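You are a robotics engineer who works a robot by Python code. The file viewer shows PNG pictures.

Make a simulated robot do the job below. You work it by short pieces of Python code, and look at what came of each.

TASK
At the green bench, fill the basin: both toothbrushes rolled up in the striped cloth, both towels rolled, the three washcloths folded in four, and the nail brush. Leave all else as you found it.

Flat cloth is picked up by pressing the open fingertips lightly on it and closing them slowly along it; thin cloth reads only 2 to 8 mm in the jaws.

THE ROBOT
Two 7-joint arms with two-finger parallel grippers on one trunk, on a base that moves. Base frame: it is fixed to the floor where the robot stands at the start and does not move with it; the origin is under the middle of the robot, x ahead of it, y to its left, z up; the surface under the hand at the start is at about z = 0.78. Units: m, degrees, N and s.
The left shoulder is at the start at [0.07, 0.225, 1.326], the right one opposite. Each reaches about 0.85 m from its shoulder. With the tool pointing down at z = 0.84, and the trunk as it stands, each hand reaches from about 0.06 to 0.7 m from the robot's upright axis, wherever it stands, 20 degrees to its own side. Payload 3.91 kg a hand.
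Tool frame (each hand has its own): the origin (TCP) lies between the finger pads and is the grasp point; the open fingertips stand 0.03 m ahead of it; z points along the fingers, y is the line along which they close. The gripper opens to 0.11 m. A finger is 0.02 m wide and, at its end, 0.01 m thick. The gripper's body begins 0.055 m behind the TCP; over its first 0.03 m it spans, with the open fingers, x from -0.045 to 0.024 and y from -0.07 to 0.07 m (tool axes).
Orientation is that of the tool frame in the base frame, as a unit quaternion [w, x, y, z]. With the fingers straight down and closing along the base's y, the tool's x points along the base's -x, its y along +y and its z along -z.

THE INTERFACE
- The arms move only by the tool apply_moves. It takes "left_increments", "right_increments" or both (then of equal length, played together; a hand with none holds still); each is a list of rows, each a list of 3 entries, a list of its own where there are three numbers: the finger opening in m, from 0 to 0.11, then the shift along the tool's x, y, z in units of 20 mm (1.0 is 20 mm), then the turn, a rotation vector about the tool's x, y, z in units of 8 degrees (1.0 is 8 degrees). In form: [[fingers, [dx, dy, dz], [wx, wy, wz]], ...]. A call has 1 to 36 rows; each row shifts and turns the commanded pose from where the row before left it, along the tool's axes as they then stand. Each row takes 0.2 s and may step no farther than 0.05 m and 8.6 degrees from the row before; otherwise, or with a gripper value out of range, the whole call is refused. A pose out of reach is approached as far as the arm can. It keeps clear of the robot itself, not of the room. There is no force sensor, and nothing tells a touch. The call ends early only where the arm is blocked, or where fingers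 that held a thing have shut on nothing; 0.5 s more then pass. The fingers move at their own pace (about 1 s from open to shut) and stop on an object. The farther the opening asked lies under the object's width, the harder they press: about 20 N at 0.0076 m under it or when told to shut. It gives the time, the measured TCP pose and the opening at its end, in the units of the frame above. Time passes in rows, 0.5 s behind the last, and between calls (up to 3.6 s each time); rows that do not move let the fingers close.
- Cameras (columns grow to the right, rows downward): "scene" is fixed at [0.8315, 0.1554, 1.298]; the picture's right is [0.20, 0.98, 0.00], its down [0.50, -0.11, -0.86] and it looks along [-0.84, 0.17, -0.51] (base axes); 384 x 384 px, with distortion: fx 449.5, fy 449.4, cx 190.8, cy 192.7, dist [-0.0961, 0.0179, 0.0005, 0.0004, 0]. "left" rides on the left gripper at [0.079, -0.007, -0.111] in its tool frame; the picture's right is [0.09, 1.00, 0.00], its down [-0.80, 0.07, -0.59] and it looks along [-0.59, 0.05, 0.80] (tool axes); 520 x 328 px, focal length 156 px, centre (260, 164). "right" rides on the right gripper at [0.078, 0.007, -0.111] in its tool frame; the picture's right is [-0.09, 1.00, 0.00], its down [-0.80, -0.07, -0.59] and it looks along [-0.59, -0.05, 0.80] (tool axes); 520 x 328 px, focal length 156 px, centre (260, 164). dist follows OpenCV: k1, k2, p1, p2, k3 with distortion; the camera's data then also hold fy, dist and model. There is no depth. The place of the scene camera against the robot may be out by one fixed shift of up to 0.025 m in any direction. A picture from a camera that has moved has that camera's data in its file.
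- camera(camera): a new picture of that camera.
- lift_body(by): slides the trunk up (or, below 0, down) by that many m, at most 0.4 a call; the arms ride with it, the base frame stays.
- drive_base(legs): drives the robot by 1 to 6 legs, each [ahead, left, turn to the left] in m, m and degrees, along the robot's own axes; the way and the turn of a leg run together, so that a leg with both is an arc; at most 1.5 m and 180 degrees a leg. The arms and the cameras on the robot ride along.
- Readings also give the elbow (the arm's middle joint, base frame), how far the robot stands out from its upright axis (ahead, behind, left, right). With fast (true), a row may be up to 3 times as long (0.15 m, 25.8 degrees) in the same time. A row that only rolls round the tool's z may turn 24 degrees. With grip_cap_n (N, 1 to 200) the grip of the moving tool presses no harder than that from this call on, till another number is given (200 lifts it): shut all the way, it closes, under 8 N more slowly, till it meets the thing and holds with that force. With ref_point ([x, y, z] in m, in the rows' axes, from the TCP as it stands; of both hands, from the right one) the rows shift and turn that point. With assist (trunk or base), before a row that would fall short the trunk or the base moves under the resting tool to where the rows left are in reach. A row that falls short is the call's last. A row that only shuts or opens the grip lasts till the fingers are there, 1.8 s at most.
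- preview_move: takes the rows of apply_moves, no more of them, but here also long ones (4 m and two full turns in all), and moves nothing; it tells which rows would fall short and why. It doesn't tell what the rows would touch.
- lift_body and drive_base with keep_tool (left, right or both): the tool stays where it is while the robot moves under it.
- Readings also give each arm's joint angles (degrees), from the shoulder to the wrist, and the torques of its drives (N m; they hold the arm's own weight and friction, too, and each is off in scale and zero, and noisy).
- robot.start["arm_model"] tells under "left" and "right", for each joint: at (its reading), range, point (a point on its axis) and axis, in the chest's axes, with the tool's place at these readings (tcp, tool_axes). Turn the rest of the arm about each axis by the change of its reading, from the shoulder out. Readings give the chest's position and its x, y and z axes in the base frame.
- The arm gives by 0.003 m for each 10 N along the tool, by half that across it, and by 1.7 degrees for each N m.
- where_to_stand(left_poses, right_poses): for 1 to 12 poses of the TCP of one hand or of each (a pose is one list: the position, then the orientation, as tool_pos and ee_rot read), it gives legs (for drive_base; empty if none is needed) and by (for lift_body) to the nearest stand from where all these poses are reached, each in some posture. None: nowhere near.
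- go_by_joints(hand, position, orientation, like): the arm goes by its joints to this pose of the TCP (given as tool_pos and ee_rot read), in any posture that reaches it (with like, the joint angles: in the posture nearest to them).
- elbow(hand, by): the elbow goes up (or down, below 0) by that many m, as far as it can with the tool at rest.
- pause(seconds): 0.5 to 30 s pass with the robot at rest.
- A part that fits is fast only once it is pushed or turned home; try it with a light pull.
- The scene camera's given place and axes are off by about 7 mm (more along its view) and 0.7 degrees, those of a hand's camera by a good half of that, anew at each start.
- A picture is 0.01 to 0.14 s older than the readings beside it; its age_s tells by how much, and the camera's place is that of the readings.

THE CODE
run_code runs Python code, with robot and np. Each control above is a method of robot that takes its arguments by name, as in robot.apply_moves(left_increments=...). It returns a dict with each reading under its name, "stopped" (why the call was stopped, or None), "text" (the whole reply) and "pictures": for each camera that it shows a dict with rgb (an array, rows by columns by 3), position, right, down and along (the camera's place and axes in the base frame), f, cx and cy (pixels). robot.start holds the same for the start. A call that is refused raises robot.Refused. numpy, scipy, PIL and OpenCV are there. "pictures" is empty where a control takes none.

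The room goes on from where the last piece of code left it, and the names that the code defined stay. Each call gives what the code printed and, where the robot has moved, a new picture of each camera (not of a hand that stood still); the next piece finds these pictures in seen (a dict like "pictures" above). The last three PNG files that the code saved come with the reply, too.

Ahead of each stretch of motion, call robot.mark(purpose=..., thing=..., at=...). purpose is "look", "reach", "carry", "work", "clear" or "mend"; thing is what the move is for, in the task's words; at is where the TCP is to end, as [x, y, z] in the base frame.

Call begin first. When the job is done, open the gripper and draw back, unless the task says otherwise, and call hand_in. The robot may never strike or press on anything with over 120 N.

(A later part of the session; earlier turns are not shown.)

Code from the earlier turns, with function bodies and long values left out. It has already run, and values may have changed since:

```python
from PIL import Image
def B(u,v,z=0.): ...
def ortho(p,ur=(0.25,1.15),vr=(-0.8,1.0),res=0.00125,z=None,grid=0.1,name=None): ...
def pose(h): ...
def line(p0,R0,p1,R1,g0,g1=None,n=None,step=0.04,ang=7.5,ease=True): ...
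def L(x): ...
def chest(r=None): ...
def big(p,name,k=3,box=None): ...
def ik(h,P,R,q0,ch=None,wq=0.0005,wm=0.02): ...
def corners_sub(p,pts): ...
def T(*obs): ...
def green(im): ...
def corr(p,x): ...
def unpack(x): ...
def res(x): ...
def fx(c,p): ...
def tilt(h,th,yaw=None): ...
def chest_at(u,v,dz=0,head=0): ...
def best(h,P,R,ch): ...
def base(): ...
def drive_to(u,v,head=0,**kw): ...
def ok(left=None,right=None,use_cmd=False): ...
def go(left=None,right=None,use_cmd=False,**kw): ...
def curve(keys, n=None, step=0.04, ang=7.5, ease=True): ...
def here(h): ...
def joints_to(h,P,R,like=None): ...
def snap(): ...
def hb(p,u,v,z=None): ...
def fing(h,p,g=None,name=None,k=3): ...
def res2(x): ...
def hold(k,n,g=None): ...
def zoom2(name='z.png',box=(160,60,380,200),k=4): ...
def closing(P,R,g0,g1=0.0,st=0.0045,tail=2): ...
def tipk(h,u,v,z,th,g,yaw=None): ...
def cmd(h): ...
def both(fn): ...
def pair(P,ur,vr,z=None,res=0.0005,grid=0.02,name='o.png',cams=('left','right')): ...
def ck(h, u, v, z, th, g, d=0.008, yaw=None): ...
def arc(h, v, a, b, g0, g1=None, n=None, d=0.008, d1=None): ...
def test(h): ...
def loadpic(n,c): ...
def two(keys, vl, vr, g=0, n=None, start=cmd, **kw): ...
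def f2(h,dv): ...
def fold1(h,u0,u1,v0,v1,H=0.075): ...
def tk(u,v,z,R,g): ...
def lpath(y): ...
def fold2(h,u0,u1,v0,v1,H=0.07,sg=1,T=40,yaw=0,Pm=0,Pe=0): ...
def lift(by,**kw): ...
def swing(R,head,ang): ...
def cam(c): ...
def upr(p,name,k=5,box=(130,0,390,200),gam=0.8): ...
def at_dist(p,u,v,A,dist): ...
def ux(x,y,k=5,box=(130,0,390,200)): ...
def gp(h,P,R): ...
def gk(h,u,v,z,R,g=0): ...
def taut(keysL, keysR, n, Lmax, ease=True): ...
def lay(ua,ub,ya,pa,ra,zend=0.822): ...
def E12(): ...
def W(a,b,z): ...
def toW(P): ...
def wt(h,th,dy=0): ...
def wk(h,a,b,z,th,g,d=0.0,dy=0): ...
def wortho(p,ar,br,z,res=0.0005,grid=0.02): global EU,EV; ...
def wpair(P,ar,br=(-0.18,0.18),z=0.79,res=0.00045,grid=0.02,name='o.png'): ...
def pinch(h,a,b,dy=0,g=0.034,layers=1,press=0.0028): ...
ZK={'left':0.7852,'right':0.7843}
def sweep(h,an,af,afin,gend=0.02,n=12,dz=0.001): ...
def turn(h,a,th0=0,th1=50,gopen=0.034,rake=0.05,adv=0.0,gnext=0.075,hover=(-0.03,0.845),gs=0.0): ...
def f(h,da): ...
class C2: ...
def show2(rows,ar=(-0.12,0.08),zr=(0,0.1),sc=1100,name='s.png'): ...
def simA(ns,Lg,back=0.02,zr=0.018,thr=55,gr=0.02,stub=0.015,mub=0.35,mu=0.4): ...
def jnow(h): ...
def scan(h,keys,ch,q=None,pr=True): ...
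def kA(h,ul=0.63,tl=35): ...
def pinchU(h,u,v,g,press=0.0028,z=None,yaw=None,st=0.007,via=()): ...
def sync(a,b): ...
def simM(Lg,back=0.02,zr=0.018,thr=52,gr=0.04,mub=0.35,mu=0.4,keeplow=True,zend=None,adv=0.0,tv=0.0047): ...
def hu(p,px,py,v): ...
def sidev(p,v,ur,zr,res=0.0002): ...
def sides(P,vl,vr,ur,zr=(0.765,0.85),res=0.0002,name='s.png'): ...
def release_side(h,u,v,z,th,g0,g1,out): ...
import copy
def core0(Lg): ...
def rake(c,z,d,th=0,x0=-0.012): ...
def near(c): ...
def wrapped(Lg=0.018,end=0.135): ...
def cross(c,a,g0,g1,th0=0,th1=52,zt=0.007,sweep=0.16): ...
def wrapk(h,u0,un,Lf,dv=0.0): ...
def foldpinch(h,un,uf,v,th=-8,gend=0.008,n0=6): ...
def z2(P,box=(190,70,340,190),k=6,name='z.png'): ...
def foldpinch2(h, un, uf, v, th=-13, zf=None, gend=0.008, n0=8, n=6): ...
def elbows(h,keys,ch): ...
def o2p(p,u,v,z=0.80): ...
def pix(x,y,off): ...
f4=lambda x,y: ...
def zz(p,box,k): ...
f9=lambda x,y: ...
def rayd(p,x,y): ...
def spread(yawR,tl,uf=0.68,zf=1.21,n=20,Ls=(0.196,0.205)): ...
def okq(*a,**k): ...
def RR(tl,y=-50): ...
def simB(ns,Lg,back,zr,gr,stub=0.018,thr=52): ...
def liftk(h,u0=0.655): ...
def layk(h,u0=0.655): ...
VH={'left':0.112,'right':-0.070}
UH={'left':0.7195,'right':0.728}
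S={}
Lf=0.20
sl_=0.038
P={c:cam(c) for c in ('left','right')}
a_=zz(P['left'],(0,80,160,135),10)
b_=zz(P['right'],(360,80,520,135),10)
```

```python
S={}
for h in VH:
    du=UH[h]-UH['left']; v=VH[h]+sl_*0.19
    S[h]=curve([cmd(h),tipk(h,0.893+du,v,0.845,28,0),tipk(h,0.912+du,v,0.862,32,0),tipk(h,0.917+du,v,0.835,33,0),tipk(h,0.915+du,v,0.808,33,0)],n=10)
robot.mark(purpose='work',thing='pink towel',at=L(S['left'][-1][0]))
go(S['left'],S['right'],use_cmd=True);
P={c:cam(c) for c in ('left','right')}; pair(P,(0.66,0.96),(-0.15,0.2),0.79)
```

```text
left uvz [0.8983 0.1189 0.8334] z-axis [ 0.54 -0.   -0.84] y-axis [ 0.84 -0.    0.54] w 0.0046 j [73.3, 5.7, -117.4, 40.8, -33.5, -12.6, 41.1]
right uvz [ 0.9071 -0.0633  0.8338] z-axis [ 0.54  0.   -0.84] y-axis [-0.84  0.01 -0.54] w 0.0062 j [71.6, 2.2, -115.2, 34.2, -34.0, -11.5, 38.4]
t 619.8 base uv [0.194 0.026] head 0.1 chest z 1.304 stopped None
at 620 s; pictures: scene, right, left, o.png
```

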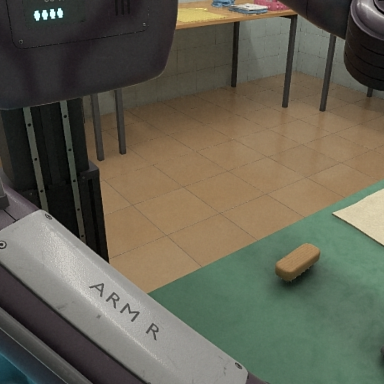

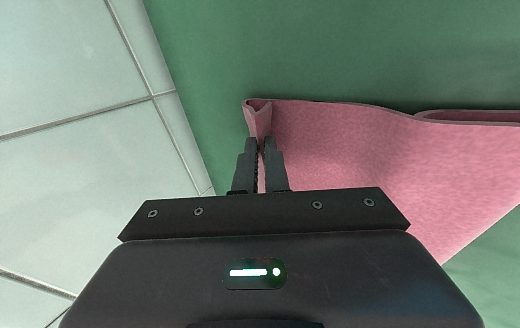

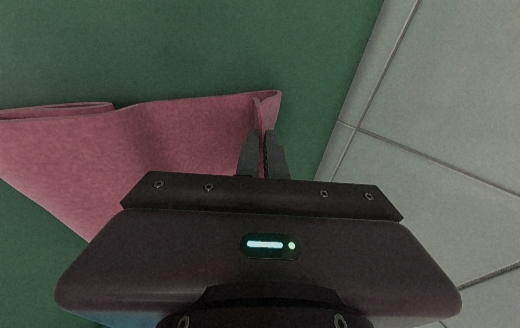

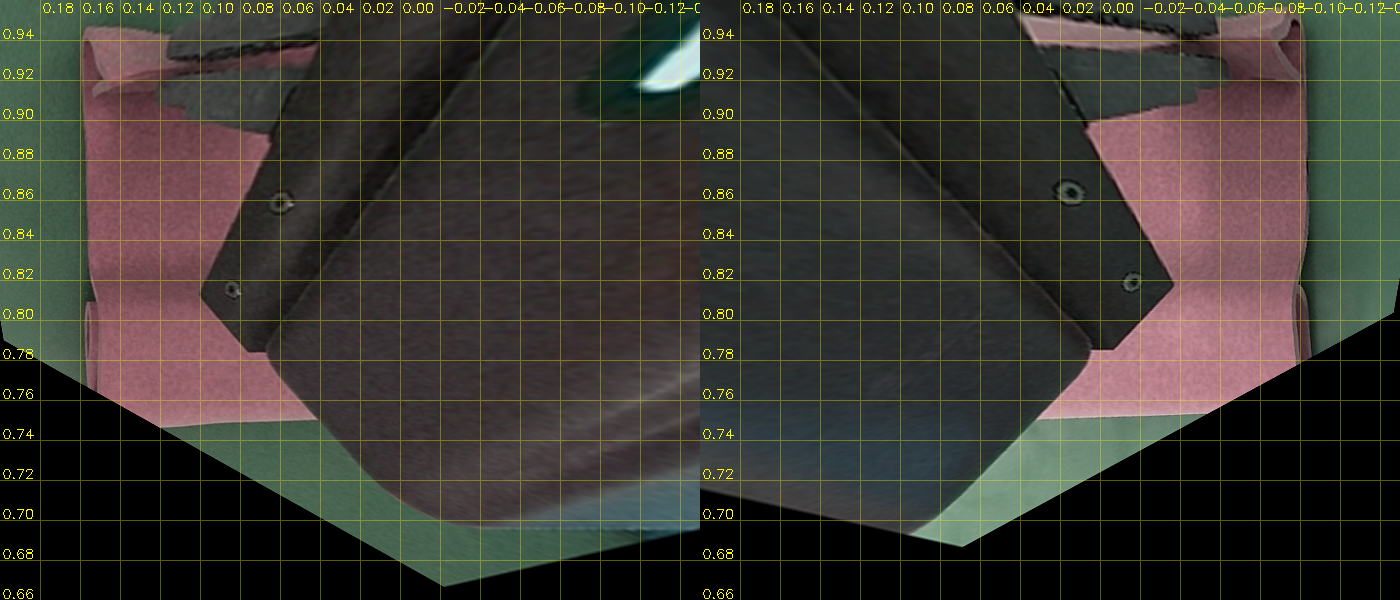

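```python
VN={'left':0.108,'right':-0.058}; S={}
for h in VH:
    du=UH[h]-UH['left']; v=VH[h]+sl_*0.19
    s=[tipk(h,0.915+du,v,0.808+dz,33,g) for dz,g in ((0,0.014),(0.003,0.028),(0.006,0.036))]
    s+=curve([s[-1],tipk(h,0.90+du,v,0.85,30,0.04),tipk(h,0.745,VN[h],0.858,3,0.042)],n=11); S[h]=s
robot.mark(purpose='clear',thing='pink towel',at=L(S['left'][-1][0]))
go(S['left'],S['right'],use_cmd=True,quiet=True);
P0={c:cam(c) for c in ('left','right')}
robot.mark(purpose='reach',thing='pink towel',at=L(B(0.80,0.108,0.82)))
drive_to(0.255,0.026,0)
P={c:cam(c) for c in ('left','right')}; pair(P,(0.7,1.02),(-0.15,0.2),0.787); z2(P,(170,50,370,190),4)
```

```text
left uvz [0.8039 0.1062 0.8887] z-axis [ 0.05  0.   -1.  ] y-axis [ 1.   -0.    0.05] w 0.0418 j [83.5, 15.8, -109.8, 69.8, -65.9, -1.4, 55.3]
right uvz [ 0.8037 -0.0595  0.8883] z-axis [ 0.05 -0.   -1.  ] y-axis [-1.    0.   -0.05] w 0.0402 j [82.6, 15.5, -108.3, 68.9, -66.7, -2.1, 54.6]
t 626.7 base uv [0.253 0.023] head -0.2 chest z 1.3043 stopped None
at 627 s; pictures: scene, right, left, o.png, z.png
```

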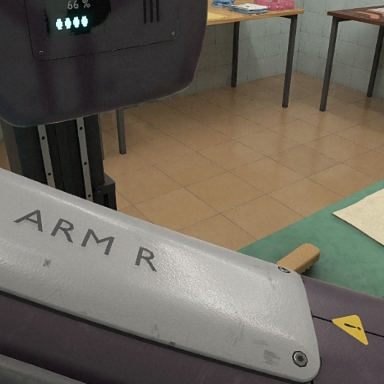

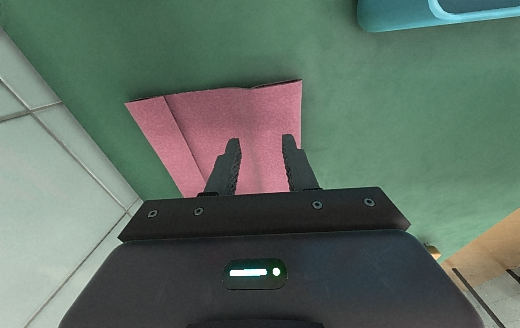

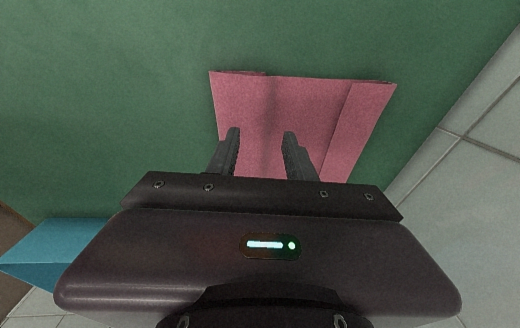

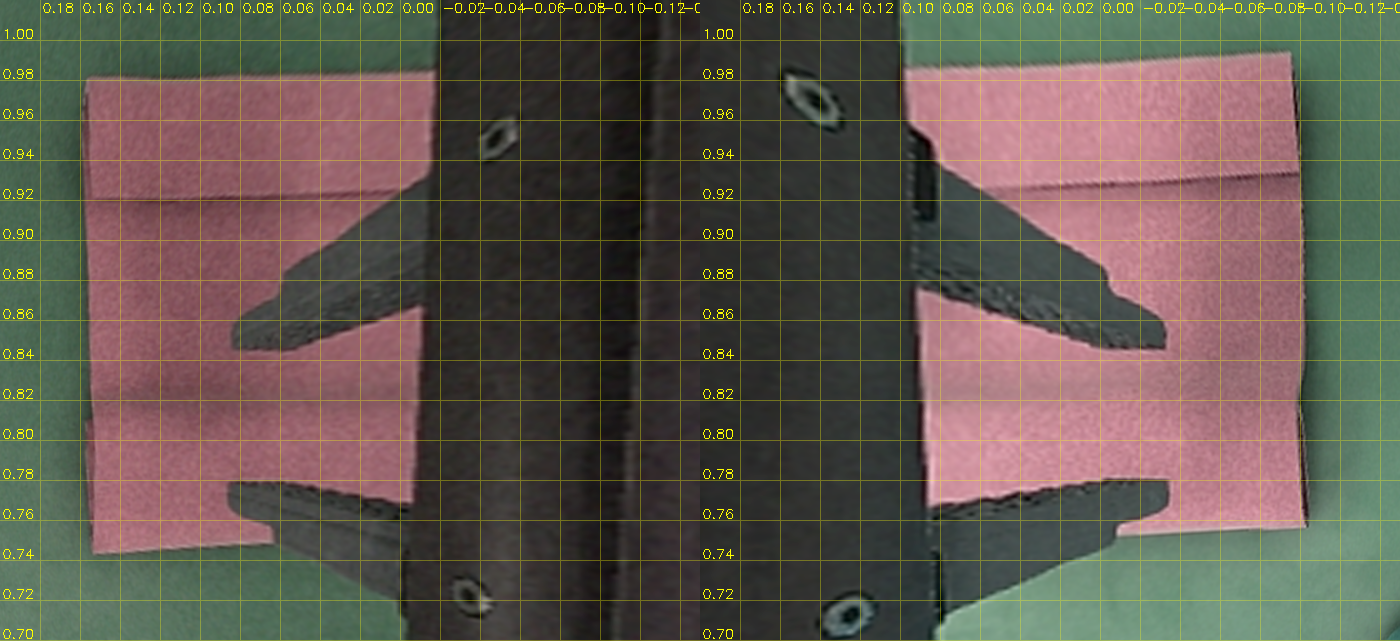

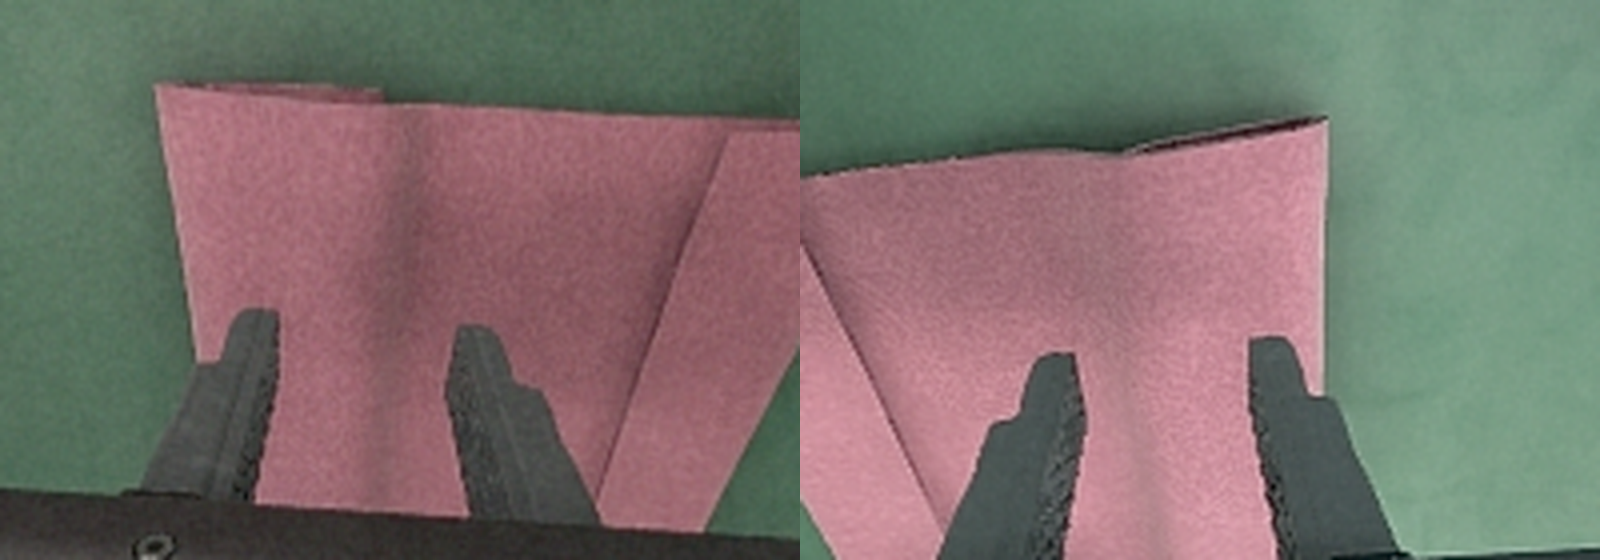

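```python
a_=np.hstack([ortho(p['left'],(0.88,1.02),(0.06,0.18),res=0.0003,z=0.785,grid=0.02) for p in (P0,P)]+[ortho(p['right'],(0.88,1.02),(-0.12,0.0),res=0.0003,z=0.785,grid=0.02) for p in (P0,P)])
Image.fromarray(a_).save('a.png'); Image.fromarray(np.vstack([zz(P['left'],(320,65,410,105),16),zz(P['right'],(110,80,200,120),16)])).save('b.png')
```

```text
at 627 s; pictures: a.png, b.png
```

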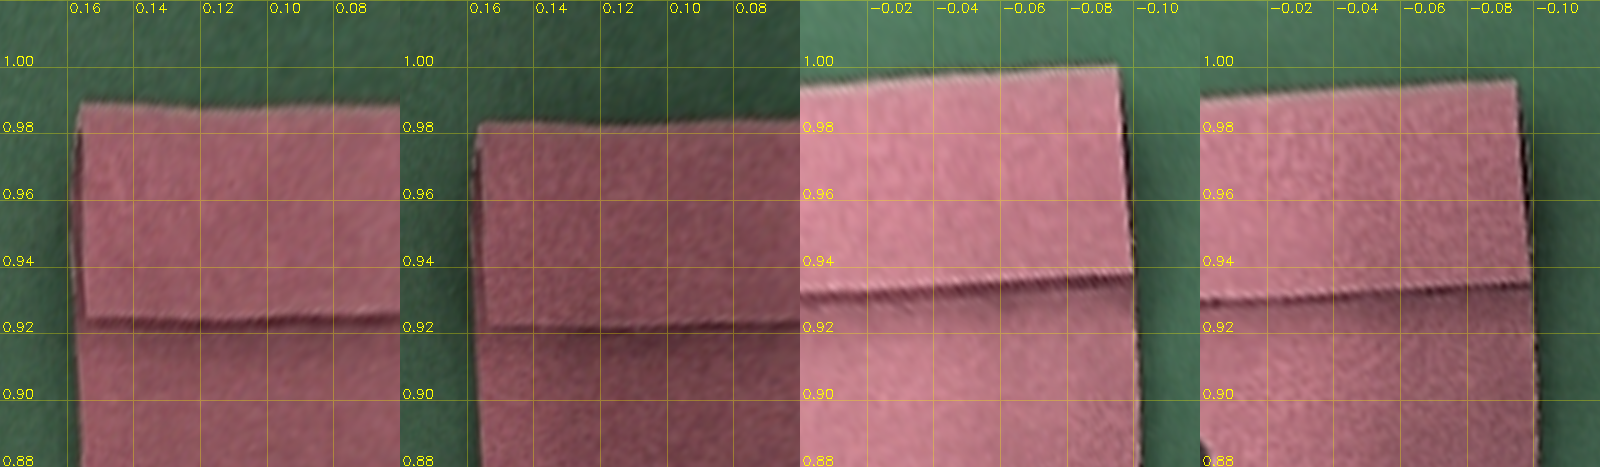

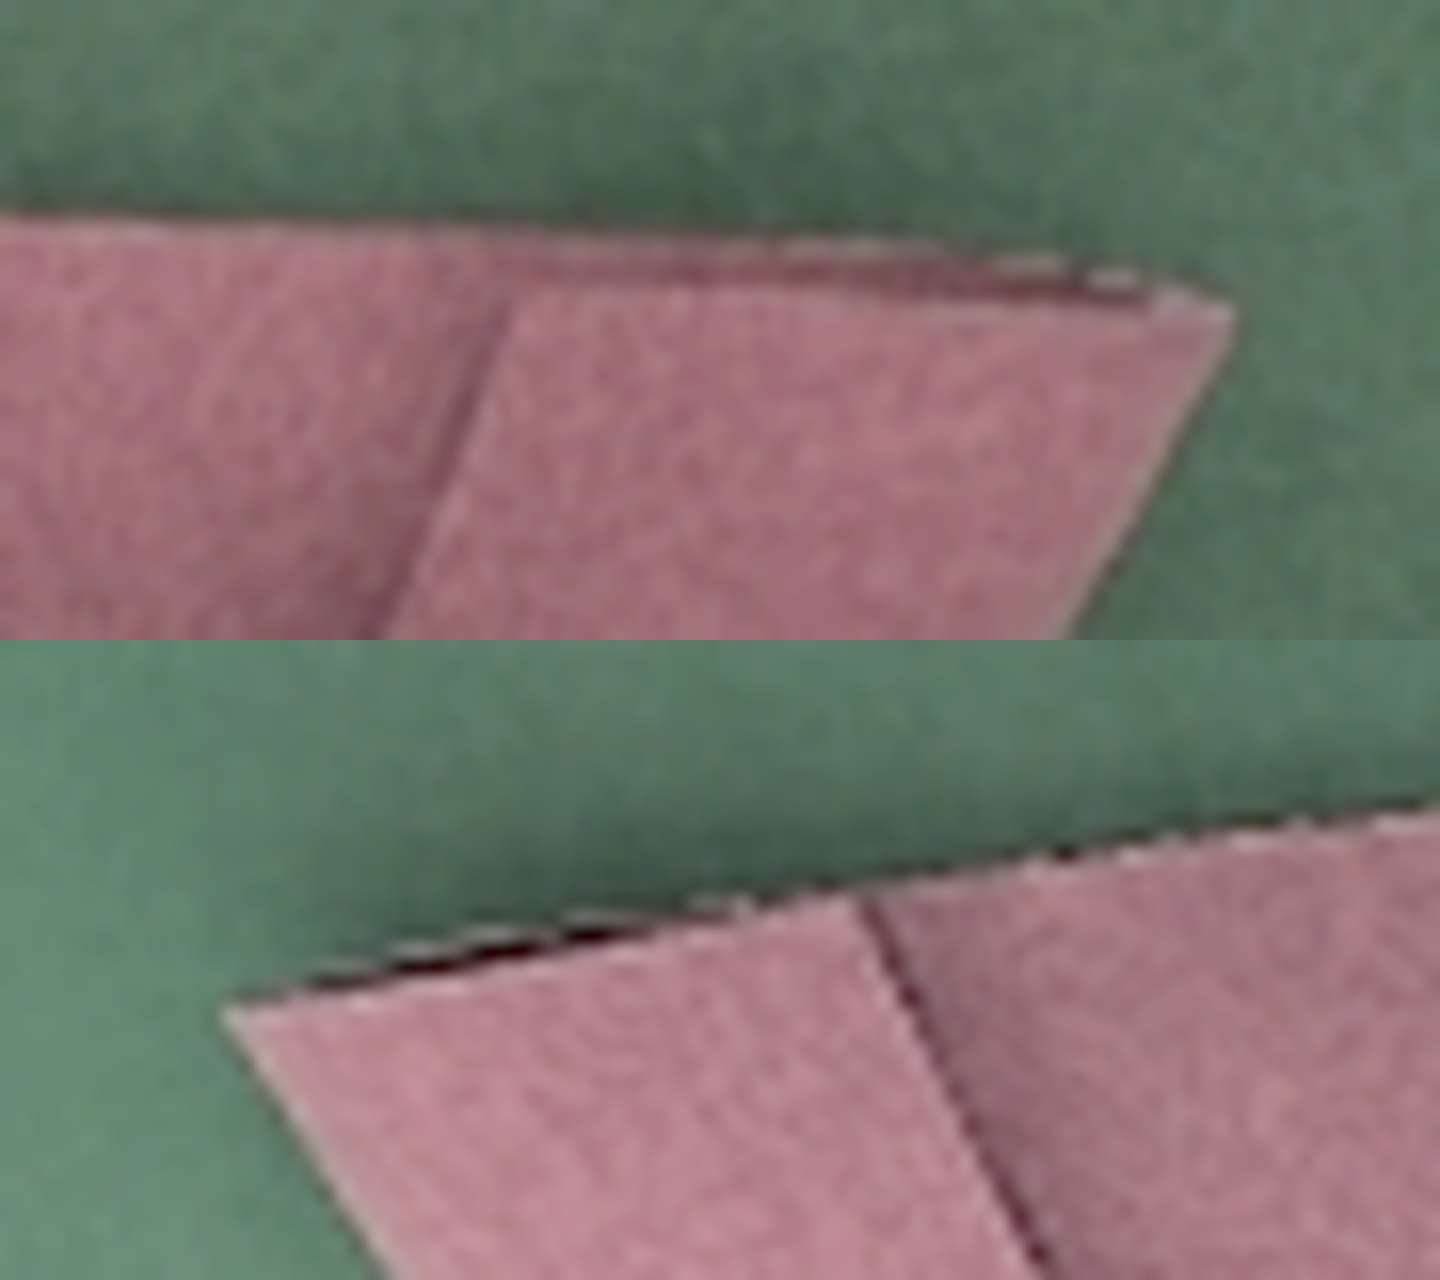

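```python
S={h:foldpinch2(h,uf-0.031,uf+0.011,VN[h],th=-7,zf=ZK[h]-0.0015) for h,uf in (('left',0.811),('right',0.817))}
robot.mark(purpose='reach',thing='pink towel',at=L(S['left'][-1][0]))
go(S['left'],S['right']);
P={c:cam(c) for c in ('left','right')}; z2(P,(185,60,335,180),6)
```

```text
left uvz [0.7887 0.1062 0.8202] z-axis [-0.12 -0.01 -0.99] y-axis [ 0.99 -0.   -0.12] w 0.0113 j [74.8, 6.6, -112.4, 48.9, -66.2, 8.8, 45.9]
right uvz [ 0.7948 -0.0567  0.8184] z-axis [-0.12  0.01 -0.99] y-axis [-0.99 -0.01  0.12] w 0.0103 j [73.8, 3.9, -111.8, 44.0, -67.0, 9.3, 43.3]
t 631.4 base uv [0.253 0.023] head -0.2 chest z 1.3044 stopped None
at 631 s; pictures: scene, right, left, z.png
```

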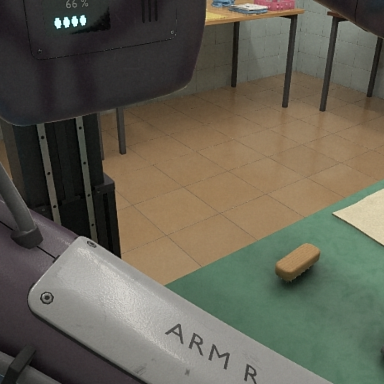

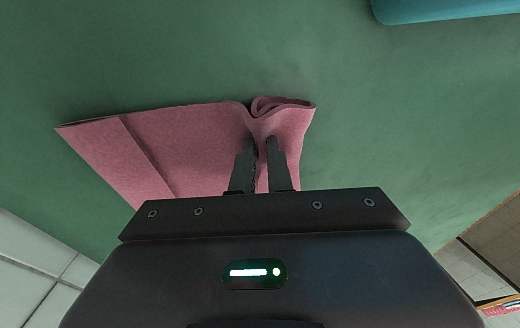

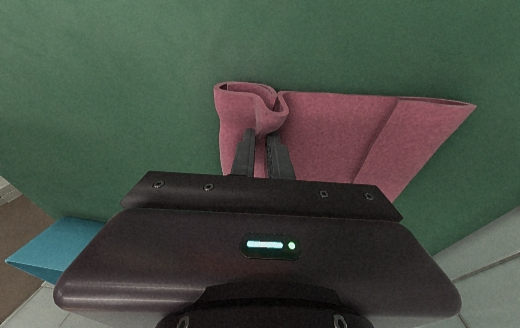

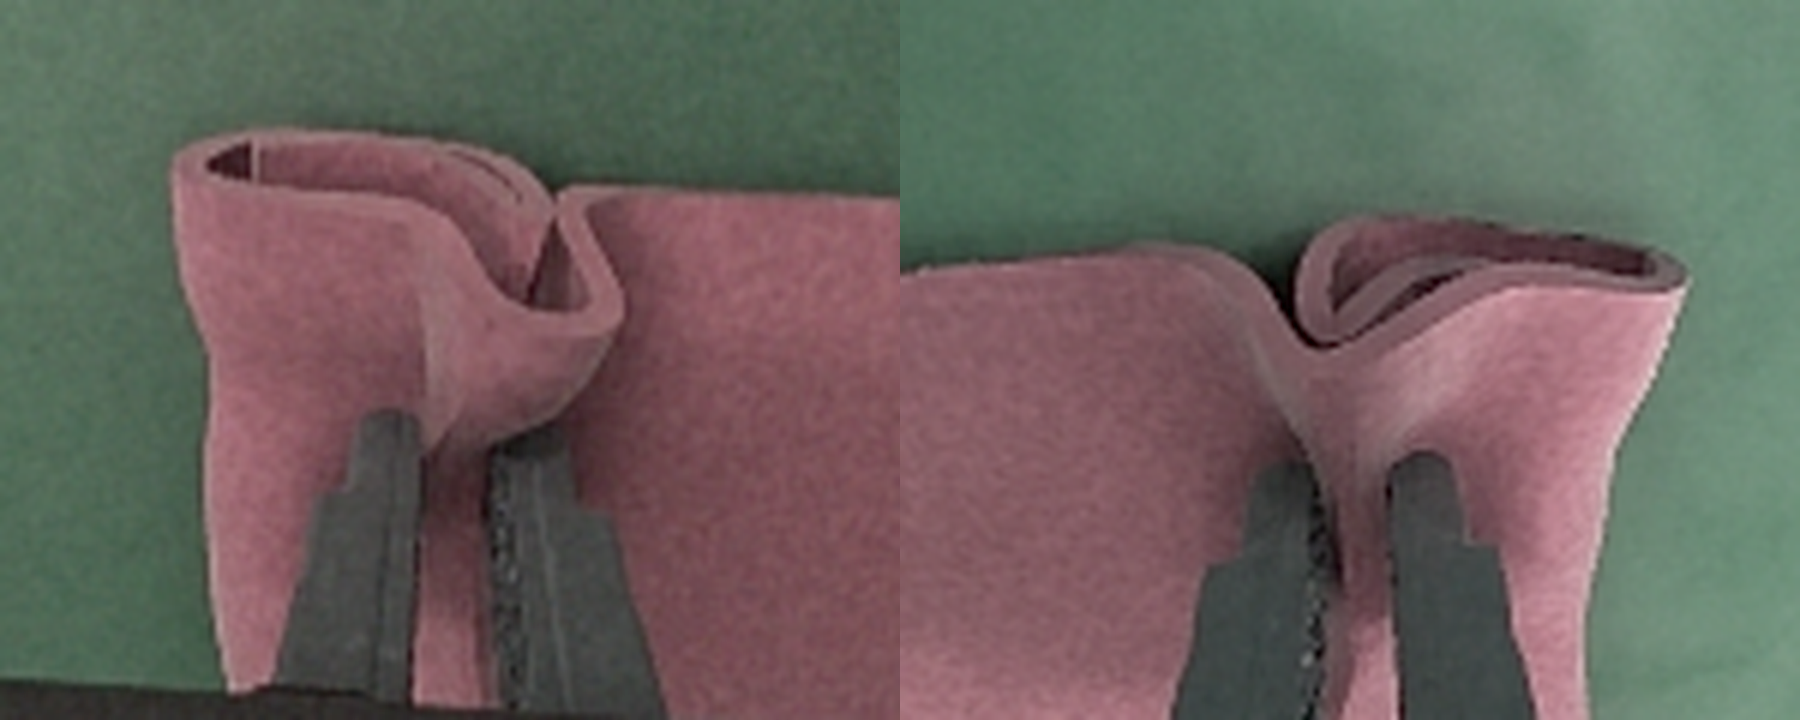

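```python
VM={'left':0.122,'right':-0.044}
S={h:curve([cmd(h),tipk(h,0.79,VN[h]+0.002,0.86,6,0),tipk(h,0.76,VN[h]+0.008,0.96,22,0),tipk(h,0.68,VM[h],1.02,30,0)],n=14) for h in VN}
robot.mark(purpose='work',thing='pink towel',at=L(S['left'][-1][0]))
go(S['left'],S['right'],use_cmd=True);
P={c:cam(c) for c in ('left','right')}; z2(P,(160,40,360,190),4)
```

```text
left uvz [0.6646 0.1221 1.0473] z-axis [ 0.5  -0.01 -0.87] y-axis [ 0.87 -0.    0.5 ] w 0.0097 j [113.1, 29.2, -116.7, 133.7, -71.1, -25.1, 101.8]
right uvz [ 0.6643 -0.0434  1.0468] z-axis [ 0.5   0.01 -0.87] y-axis [-0.87  0.   -0.5 ] w 0.0086 j [114.0, 20.3, -116.2, 130.0, -70.8, -22.5, 107.0]
t 634.7 base uv [0.253 0.023] head -0.2 chest z 1.3053 stopped None
at 636 s; pictures: scene, right, left, z.png
```

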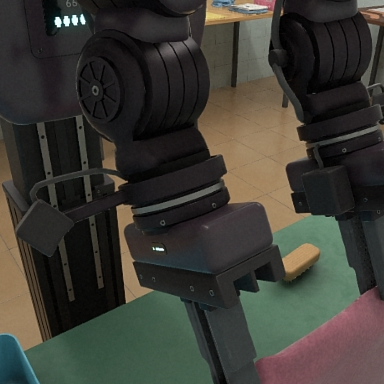

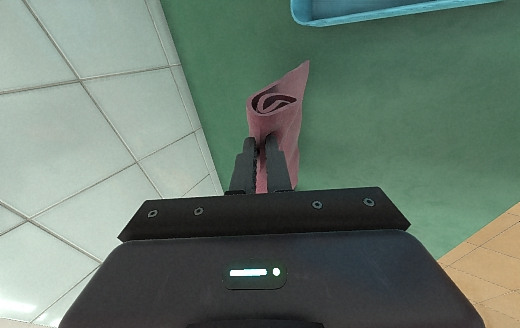

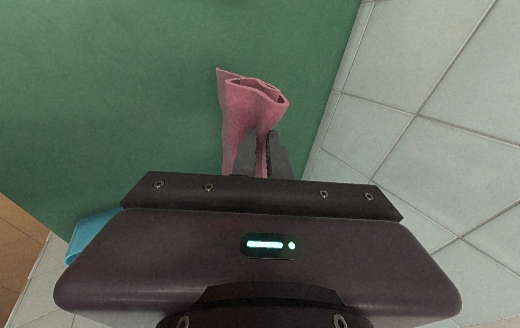

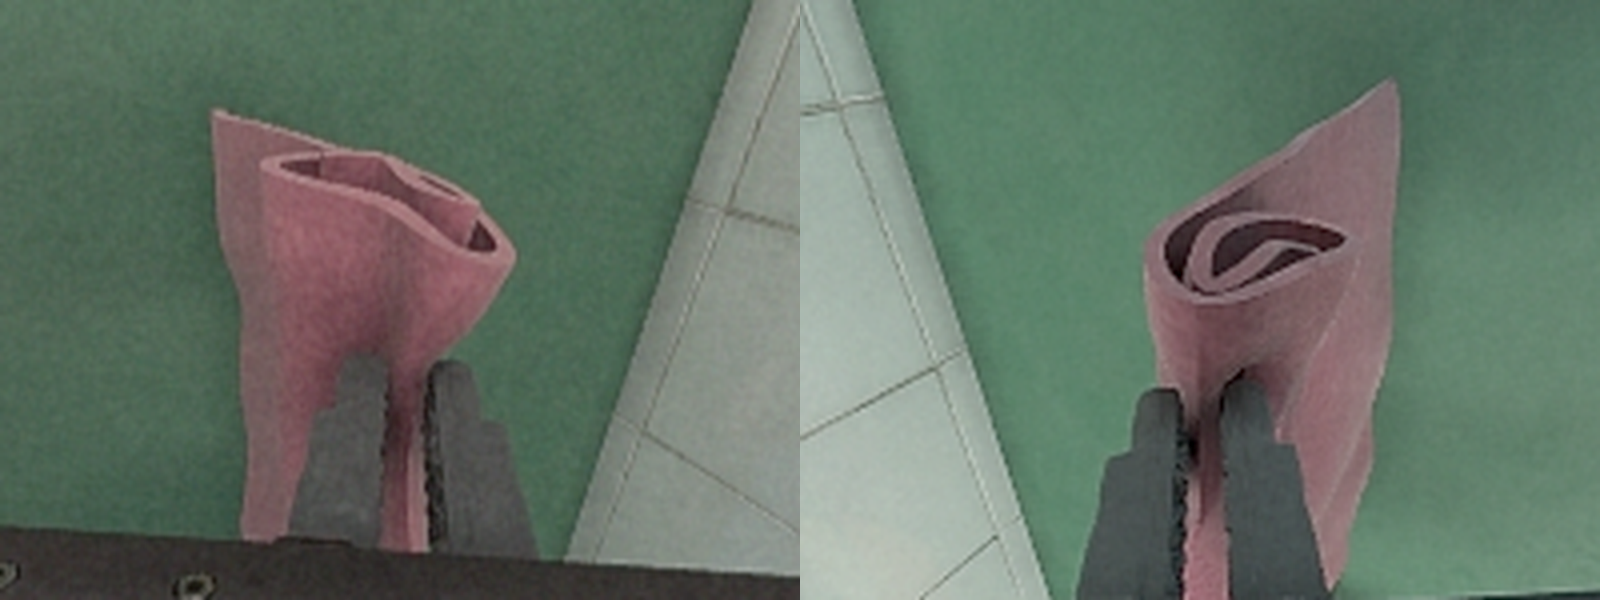

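```python
print(hb(P['left'],213.5,67.5,0.81),hb(P['right'],308,59.5,0.81))
S={}
for h in VN:
    v=VM[h]; dz=ZK[h]-0.785
    s=curve([cmd(h),tipk(h,0.705,v,0.995,31,0),tipk(h,0.77,v,0.93,30,0),tipk(h,0.858,v,0.845,30,0)],n=13)
    s+=curve([s[-1],tipk(h,0.84,v,0.828,40,0),tipk(h,0.806,v,0.803+dz,50,0)],n=7); S[h]=s
robot.mark(purpose='work',thing='pink towel',at=L(S['left'][-1][0]))
go(S['left'],S['right'],use_cmd=True);
P={c:cam(c) for c in ('left','right')}; z2(P,(160,50,360,190),4); pair(P,(0.68,0.92),(-0.13,0.21),0.785)
```

```text
[0.6975 0.1578 0.81  ] [ 0.6997 -0.0959  0.81  ]
left uvz [0.7831 0.1212 0.8248] z-axis [ 0.77 -0.01 -0.64] y-axis [0.64 0.   0.77] w 0.0095 j [75.1, 23.9, -133.1, 92.4, -5.8, -58.3, 43.9]
right uvz [ 0.7823 -0.0431  0.8232] z-axis [ 0.77  0.   -0.64] y-axis [-0.64  0.   -0.77] w 0.0084 j [77.2, 15.0, -134.7, 89.1, -17.4, -58.4, 58.5]
t 641.2 base uv [0.253 0.023] head -0.2 chest z 1.3048 stopped None
at 641 s; pictures: scene, right, left, z.png, o.png
```

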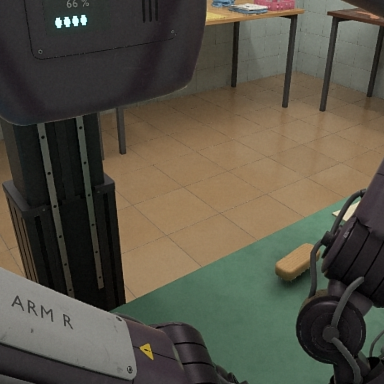

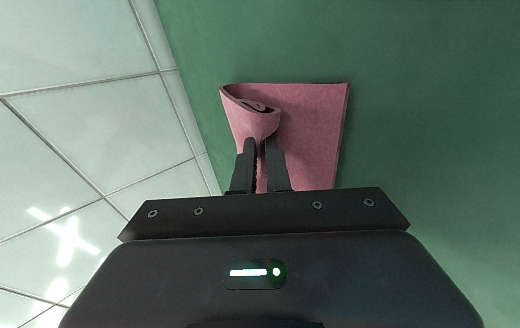

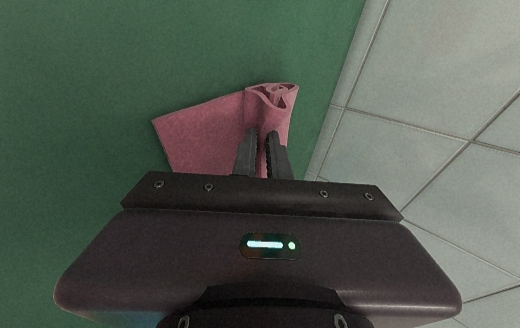

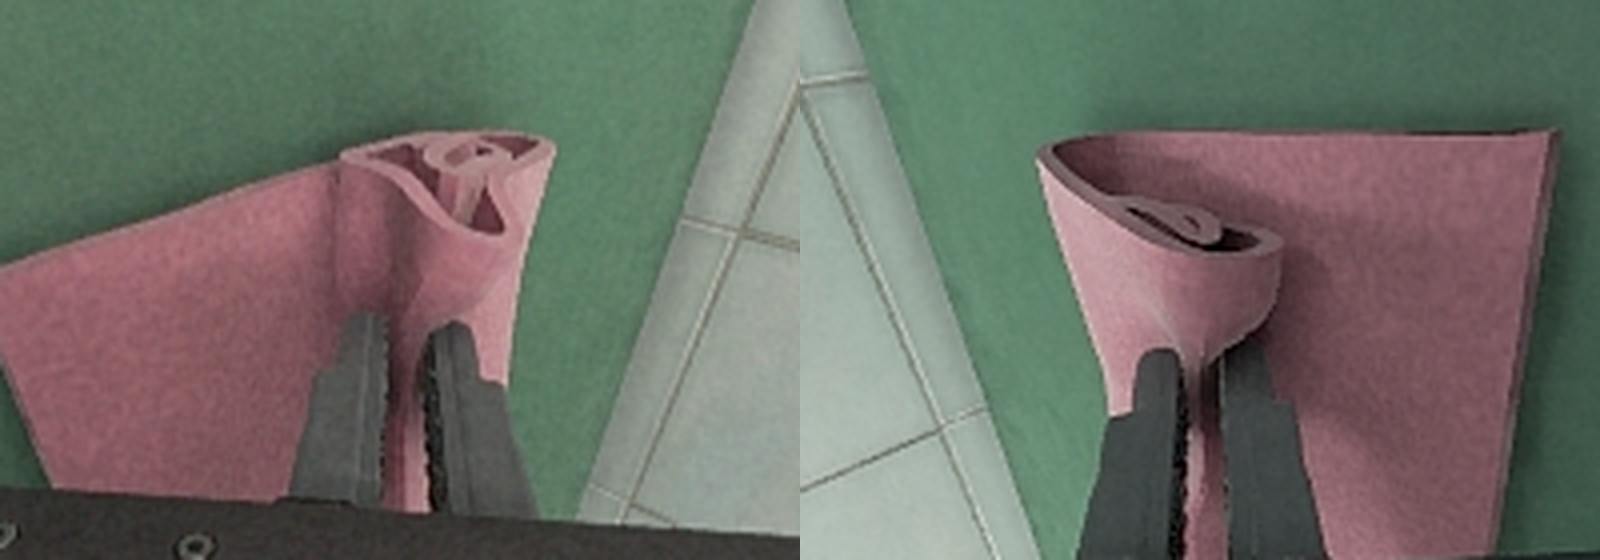

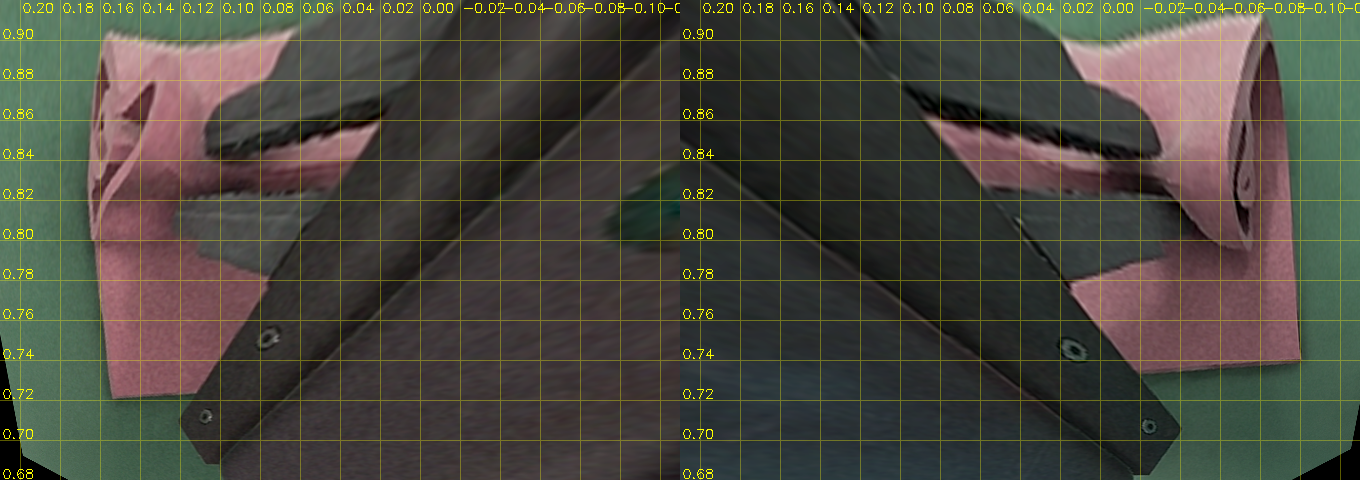

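```python
S={}
for h in VN:
    v=VM[h]; z=0.804+ZK[h]-0.785; c,s_=np.cos(np.radians(50)),np.sin(np.radians(50))
    s=[tipk(h,0.806+c*(g-0.009)/2,v,z+s_*(g-0.009)/2,50,g) for g in (0.016,0.025,0.034)]; s+=hold(s[-1],1)
    s+=curve([s[-1],tipk(h,0.788,v,0.835,46,0.04),tipk(h,0.825,v,0.865,14,0.042)],n=9); S[h]=s
robot.mark(purpose='clear',thing='pink towel',at=L(S['left'][-1][0]))
go(S['left'],S['right'],use_cmd=True);
P={c:cam(c) for c in ('left','right')}; z2(P,(160,50,360,190),4); pair(P,(0.68,0.92),(-0.13,0.21),0.793)
```

```text
left uvz [0.818  0.1214 0.8943] z-axis [ 0.24  0.   -0.97] y-axis [ 0.97 -0.    0.24] w 0.0429 j [76.6, 24.3, -98.6, 77.9, -64.5, -20.5, 50.8]
right uvz [ 0.8182 -0.045   0.8939] z-axis [ 0.25 -0.   -0.97] y-axis [-0.97 -0.   -0.25] w 0.0405 j [80.8, 17.8, -105.5, 75.3, -62.1, -16.1, 56.5]
t 644.9 base uv [0.253 0.023] head -0.2 chest z 1.3047 stopped None
at 645 s; pictures: scene, right, left, z.png, o.png
```

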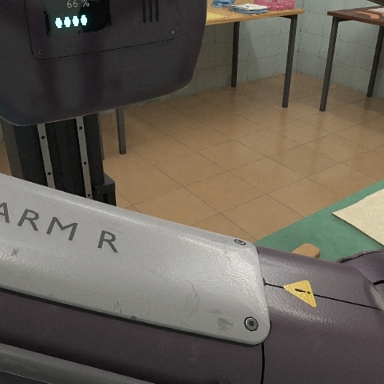

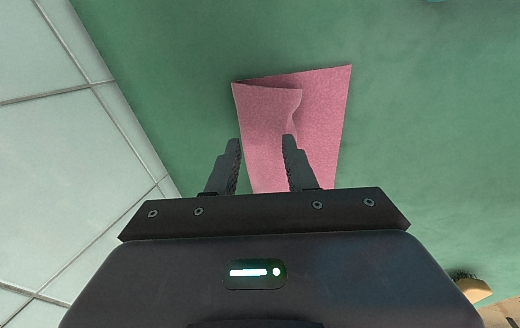

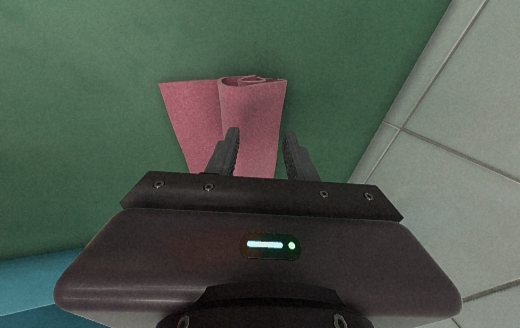

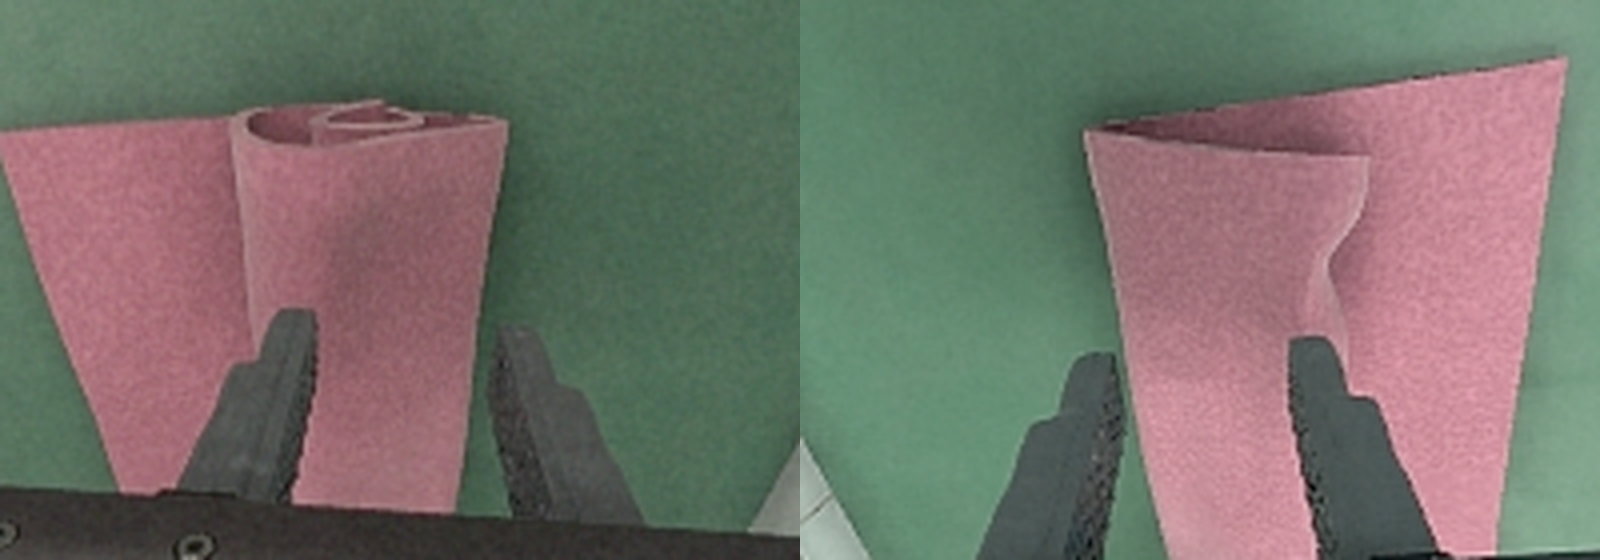

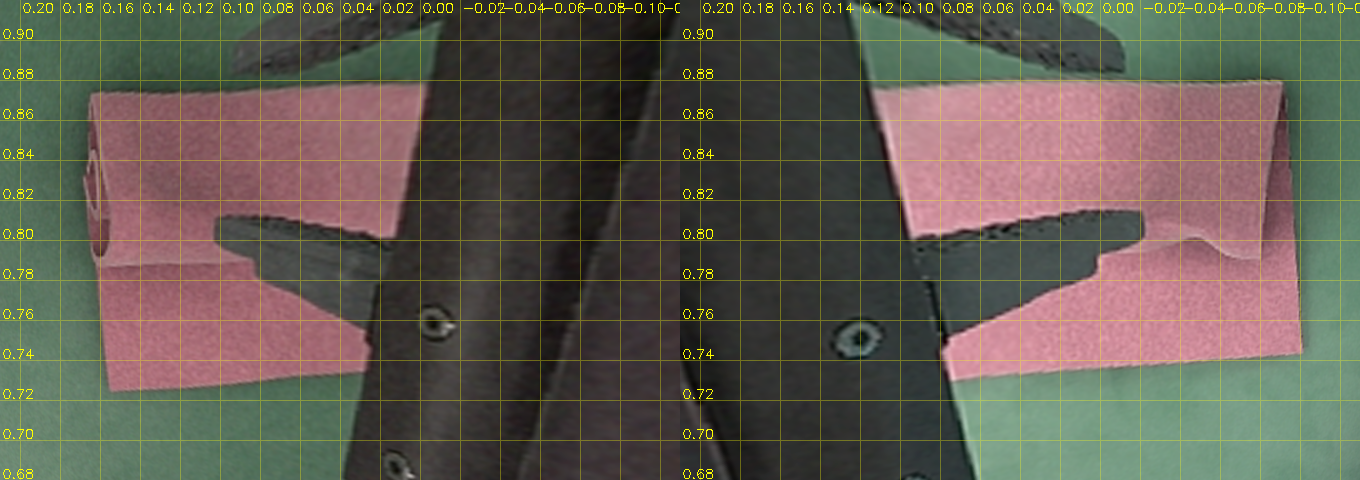

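```python
def resamp(pts):
    pts=np.array(pts,float); out=[pts[0]]; 
    dense=np.vstack([np.linspace(a,b,200) for a,b in zip(pts[:-1],pts[1:])]); i=0
    while len(out)<22:
        d=np.linalg.norm(dense[i:]-out[-1],axis=1); k=np.argmax(d>=0.02); i+=k; out.append(dense[i])
    return np.array(out)[::-1]
pts=[(-0.062,.0024),(0.078,.0024),(0.085,0.012),(0.07,0.027),(0.015,0.032),(0.0,0.02),(0.012,0.0075),(0.052,0.0075),(0.058,0.018),(0.045,0.023),(0.022,0.023),(0.02,0.013),(0.05,0.013),(0.1,0.013)]
X=resamp(pts); 
def loose(Lg,mu=0.4):
    c=C2(X,Lg,mub=0.35,mu=mu); c.run([(0.8,1,1,0,0.05)]); return c
def tighten(c,pull=0.07,zb=0.009):
    c=copy.deepcopy(c); a0=c.x[c.x[:,1]>0.006,0].min()-0.003; c.fp=None
    def k(g):
        th=np.degrees(np.arcsin((zb-0.004)/(g+0.01))); return (a0-0.01-g/2-0.002,(zb+0.004)/2,th,g)
    p=k(0.015); c.run([(0.01,p[0],0.05,p[2],p[3]),(0.2,*p)],shots=0)
    F,cc,d,y=c.fing(*p); i=np.argmin(np.linalg.norm(c.x-F[1],axis=1))
    n=8; x0=c.x[i].copy()
    for j in range(1,n+1):
        p=k(0.015+pull*j/n); F,cc,d,y=c.fing(*p); tgt=x0-[pull*j/n,0]; c.pin={i:((tgt-cc)@d,(tgt-cc)@y)} if j>0 else {}
        pj=c.pin; 
        # move the pinned node smoothly
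        for m in range(4):
            gg=0.015+pull*(j-1+(m+1)/4)/n; pp=k(gg); F,cc,d,y=c.fing(*pp); tgt=x0-[gg-0.015,0]; c.pin={i:((tgt-cc)@d,(tgt-cc)@y)}; c.run([(0.03,*pp)],shots=(m==3 and j%2==0))
    c.pin={}; c.fp=None; c.run([(0.6,1,1,0,0.05)]); return c
rows=[]
for Lg,mu in ((0.016,0.4),(0.019,0.4),(0.017,0.7)):
    c=tighten(loose(Lg,mu)); rows.append(c.frames); print(c.turns())
show2(rows,ar=(-0.07,0.10),zr=(0,0.06),sc=1500)
```

```text
code134:23: RuntimeWarning: invalid value encountered in divide
  e=x[1:]-x[:-1]; l=np.hypot(e[:,0],e[:,1]); u=e/l[:,None]
code134:30: RuntimeWarning: invalid value encountered in divide
  D=Pn[:,None]-A[None]; w=np.clip((D*E).sum(2)/(E*E).sum(1),0,1); R=D-w[...,None]*E; r=np.hypot(R[...,0],R[...,1])
Traceback (most recent call last):
  File "code236", line 28, in <module>
    c=tighten(loose(Lg,mu)); rows.append(c.frames); print(c.turns())
  File "code236", line 13, in tighten
    c=copy.deepcopy(c); a0=c.x[c.x[:,1]>0.006,0].min()-0.003; c.fp=None
                           ~~~~~~~~~~~~~~~~~~~~~~~~~^^
ValueError: zero-size array to reduction operation minimum which has no identity
at 645 s; pictures: none, as the robot has not moved
```

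```python
pts=[(-0.095,.0024),(0.08,.0024),(0.087,0.014),(0.07,0.030),(0.015,0.034),(-0.002,0.02),(0.012,0.0075),(0.054,0.0075),(0.060,0.02),(0.045,0.026),(0.02,0.026),(0.018,0.0135),(0.05,0.0135),(0.1,0.0135)]
X=resamp(pts); print(X[:3].round(3))
rows=[]
for Lg,mu in ((0.016,0.4),(0.019,0.4),(0.017,0.7)):
    c=tighten(loose(Lg,mu)); rows.append(c.frames); print(c.turns())
show2(rows,ar=(-0.07,0.10),zr=(0,0.06),sc=1500)
```

```text
[[0.061 0.014]
 [0.041 0.014]
 [0.026 0.026]]
-2.0038224527828885
-2.003069767756051
-2.0032538033257232
at 645 s; pictures: s.png
```

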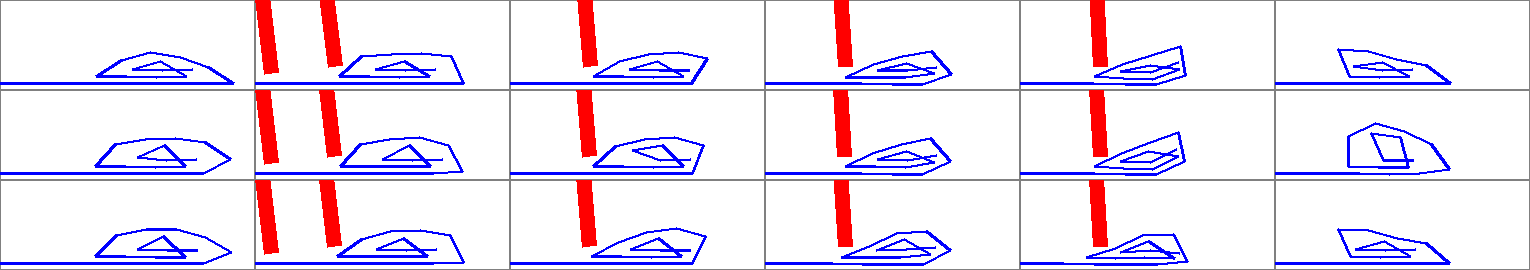

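```python
def draw(h,uo,v,g0,g1,n=9,dzb=0.0075):
    def k(g,up=0.0):
        th=np.degrees(np.arcsin(dzb/(g+0.01))); return tipk(h,uo-0.01-g/2,v,ZK[h]-0.0022+dzb/2+up,th,g)
    s=curve([here(h),k(g0,0.035),k(g0)],n=8); s+=hold(s[-1],1)
    s+=[k(g0+(g1-g0)*i/n) for i in range(1,n+1)]; s+=hold(s[-1],2); return s
VM={'left':0.122,'right':-0.038}
S={'left':draw('left',0.785,VM['left'],0.028,0.090),'right':draw('right',0.792,VM['right'],0.028,0.090)}
robot.mark(purpose='work',thing='pink towel',at=L(S['left'][-1][0]))
go(S['left'],S['right']);
P={c:cam(c) for c in ('left','right')}; z2(P,(130,50,400,190),3); pair(P,(0.64,0.92),(-0.13,0.21),0.79)
```

```text
left uvz [0.7284 0.1219 0.8182] z-axis [ 0.08 -0.   -1.  ] y-axis [1.   0.   0.08] w 0.0896 j [68.2, 25.3, -101.3, 81.2, -63.4, -19.8, 53.9]
right uvz [ 0.7358 -0.0373  0.8176] z-axis [ 0.08  0.   -1.  ] y-axis [-1.    0.   -0.08] w 0.0894 j [72.3, 16.6, -107.6, 76.0, -61.5, -15.0, 58.7]
t 649.0 base uv [0.253 0.023] head -0.2 chest z 1.3043 stopped None
at 649 s; pictures: scene, right, left, z.png, o.png
```

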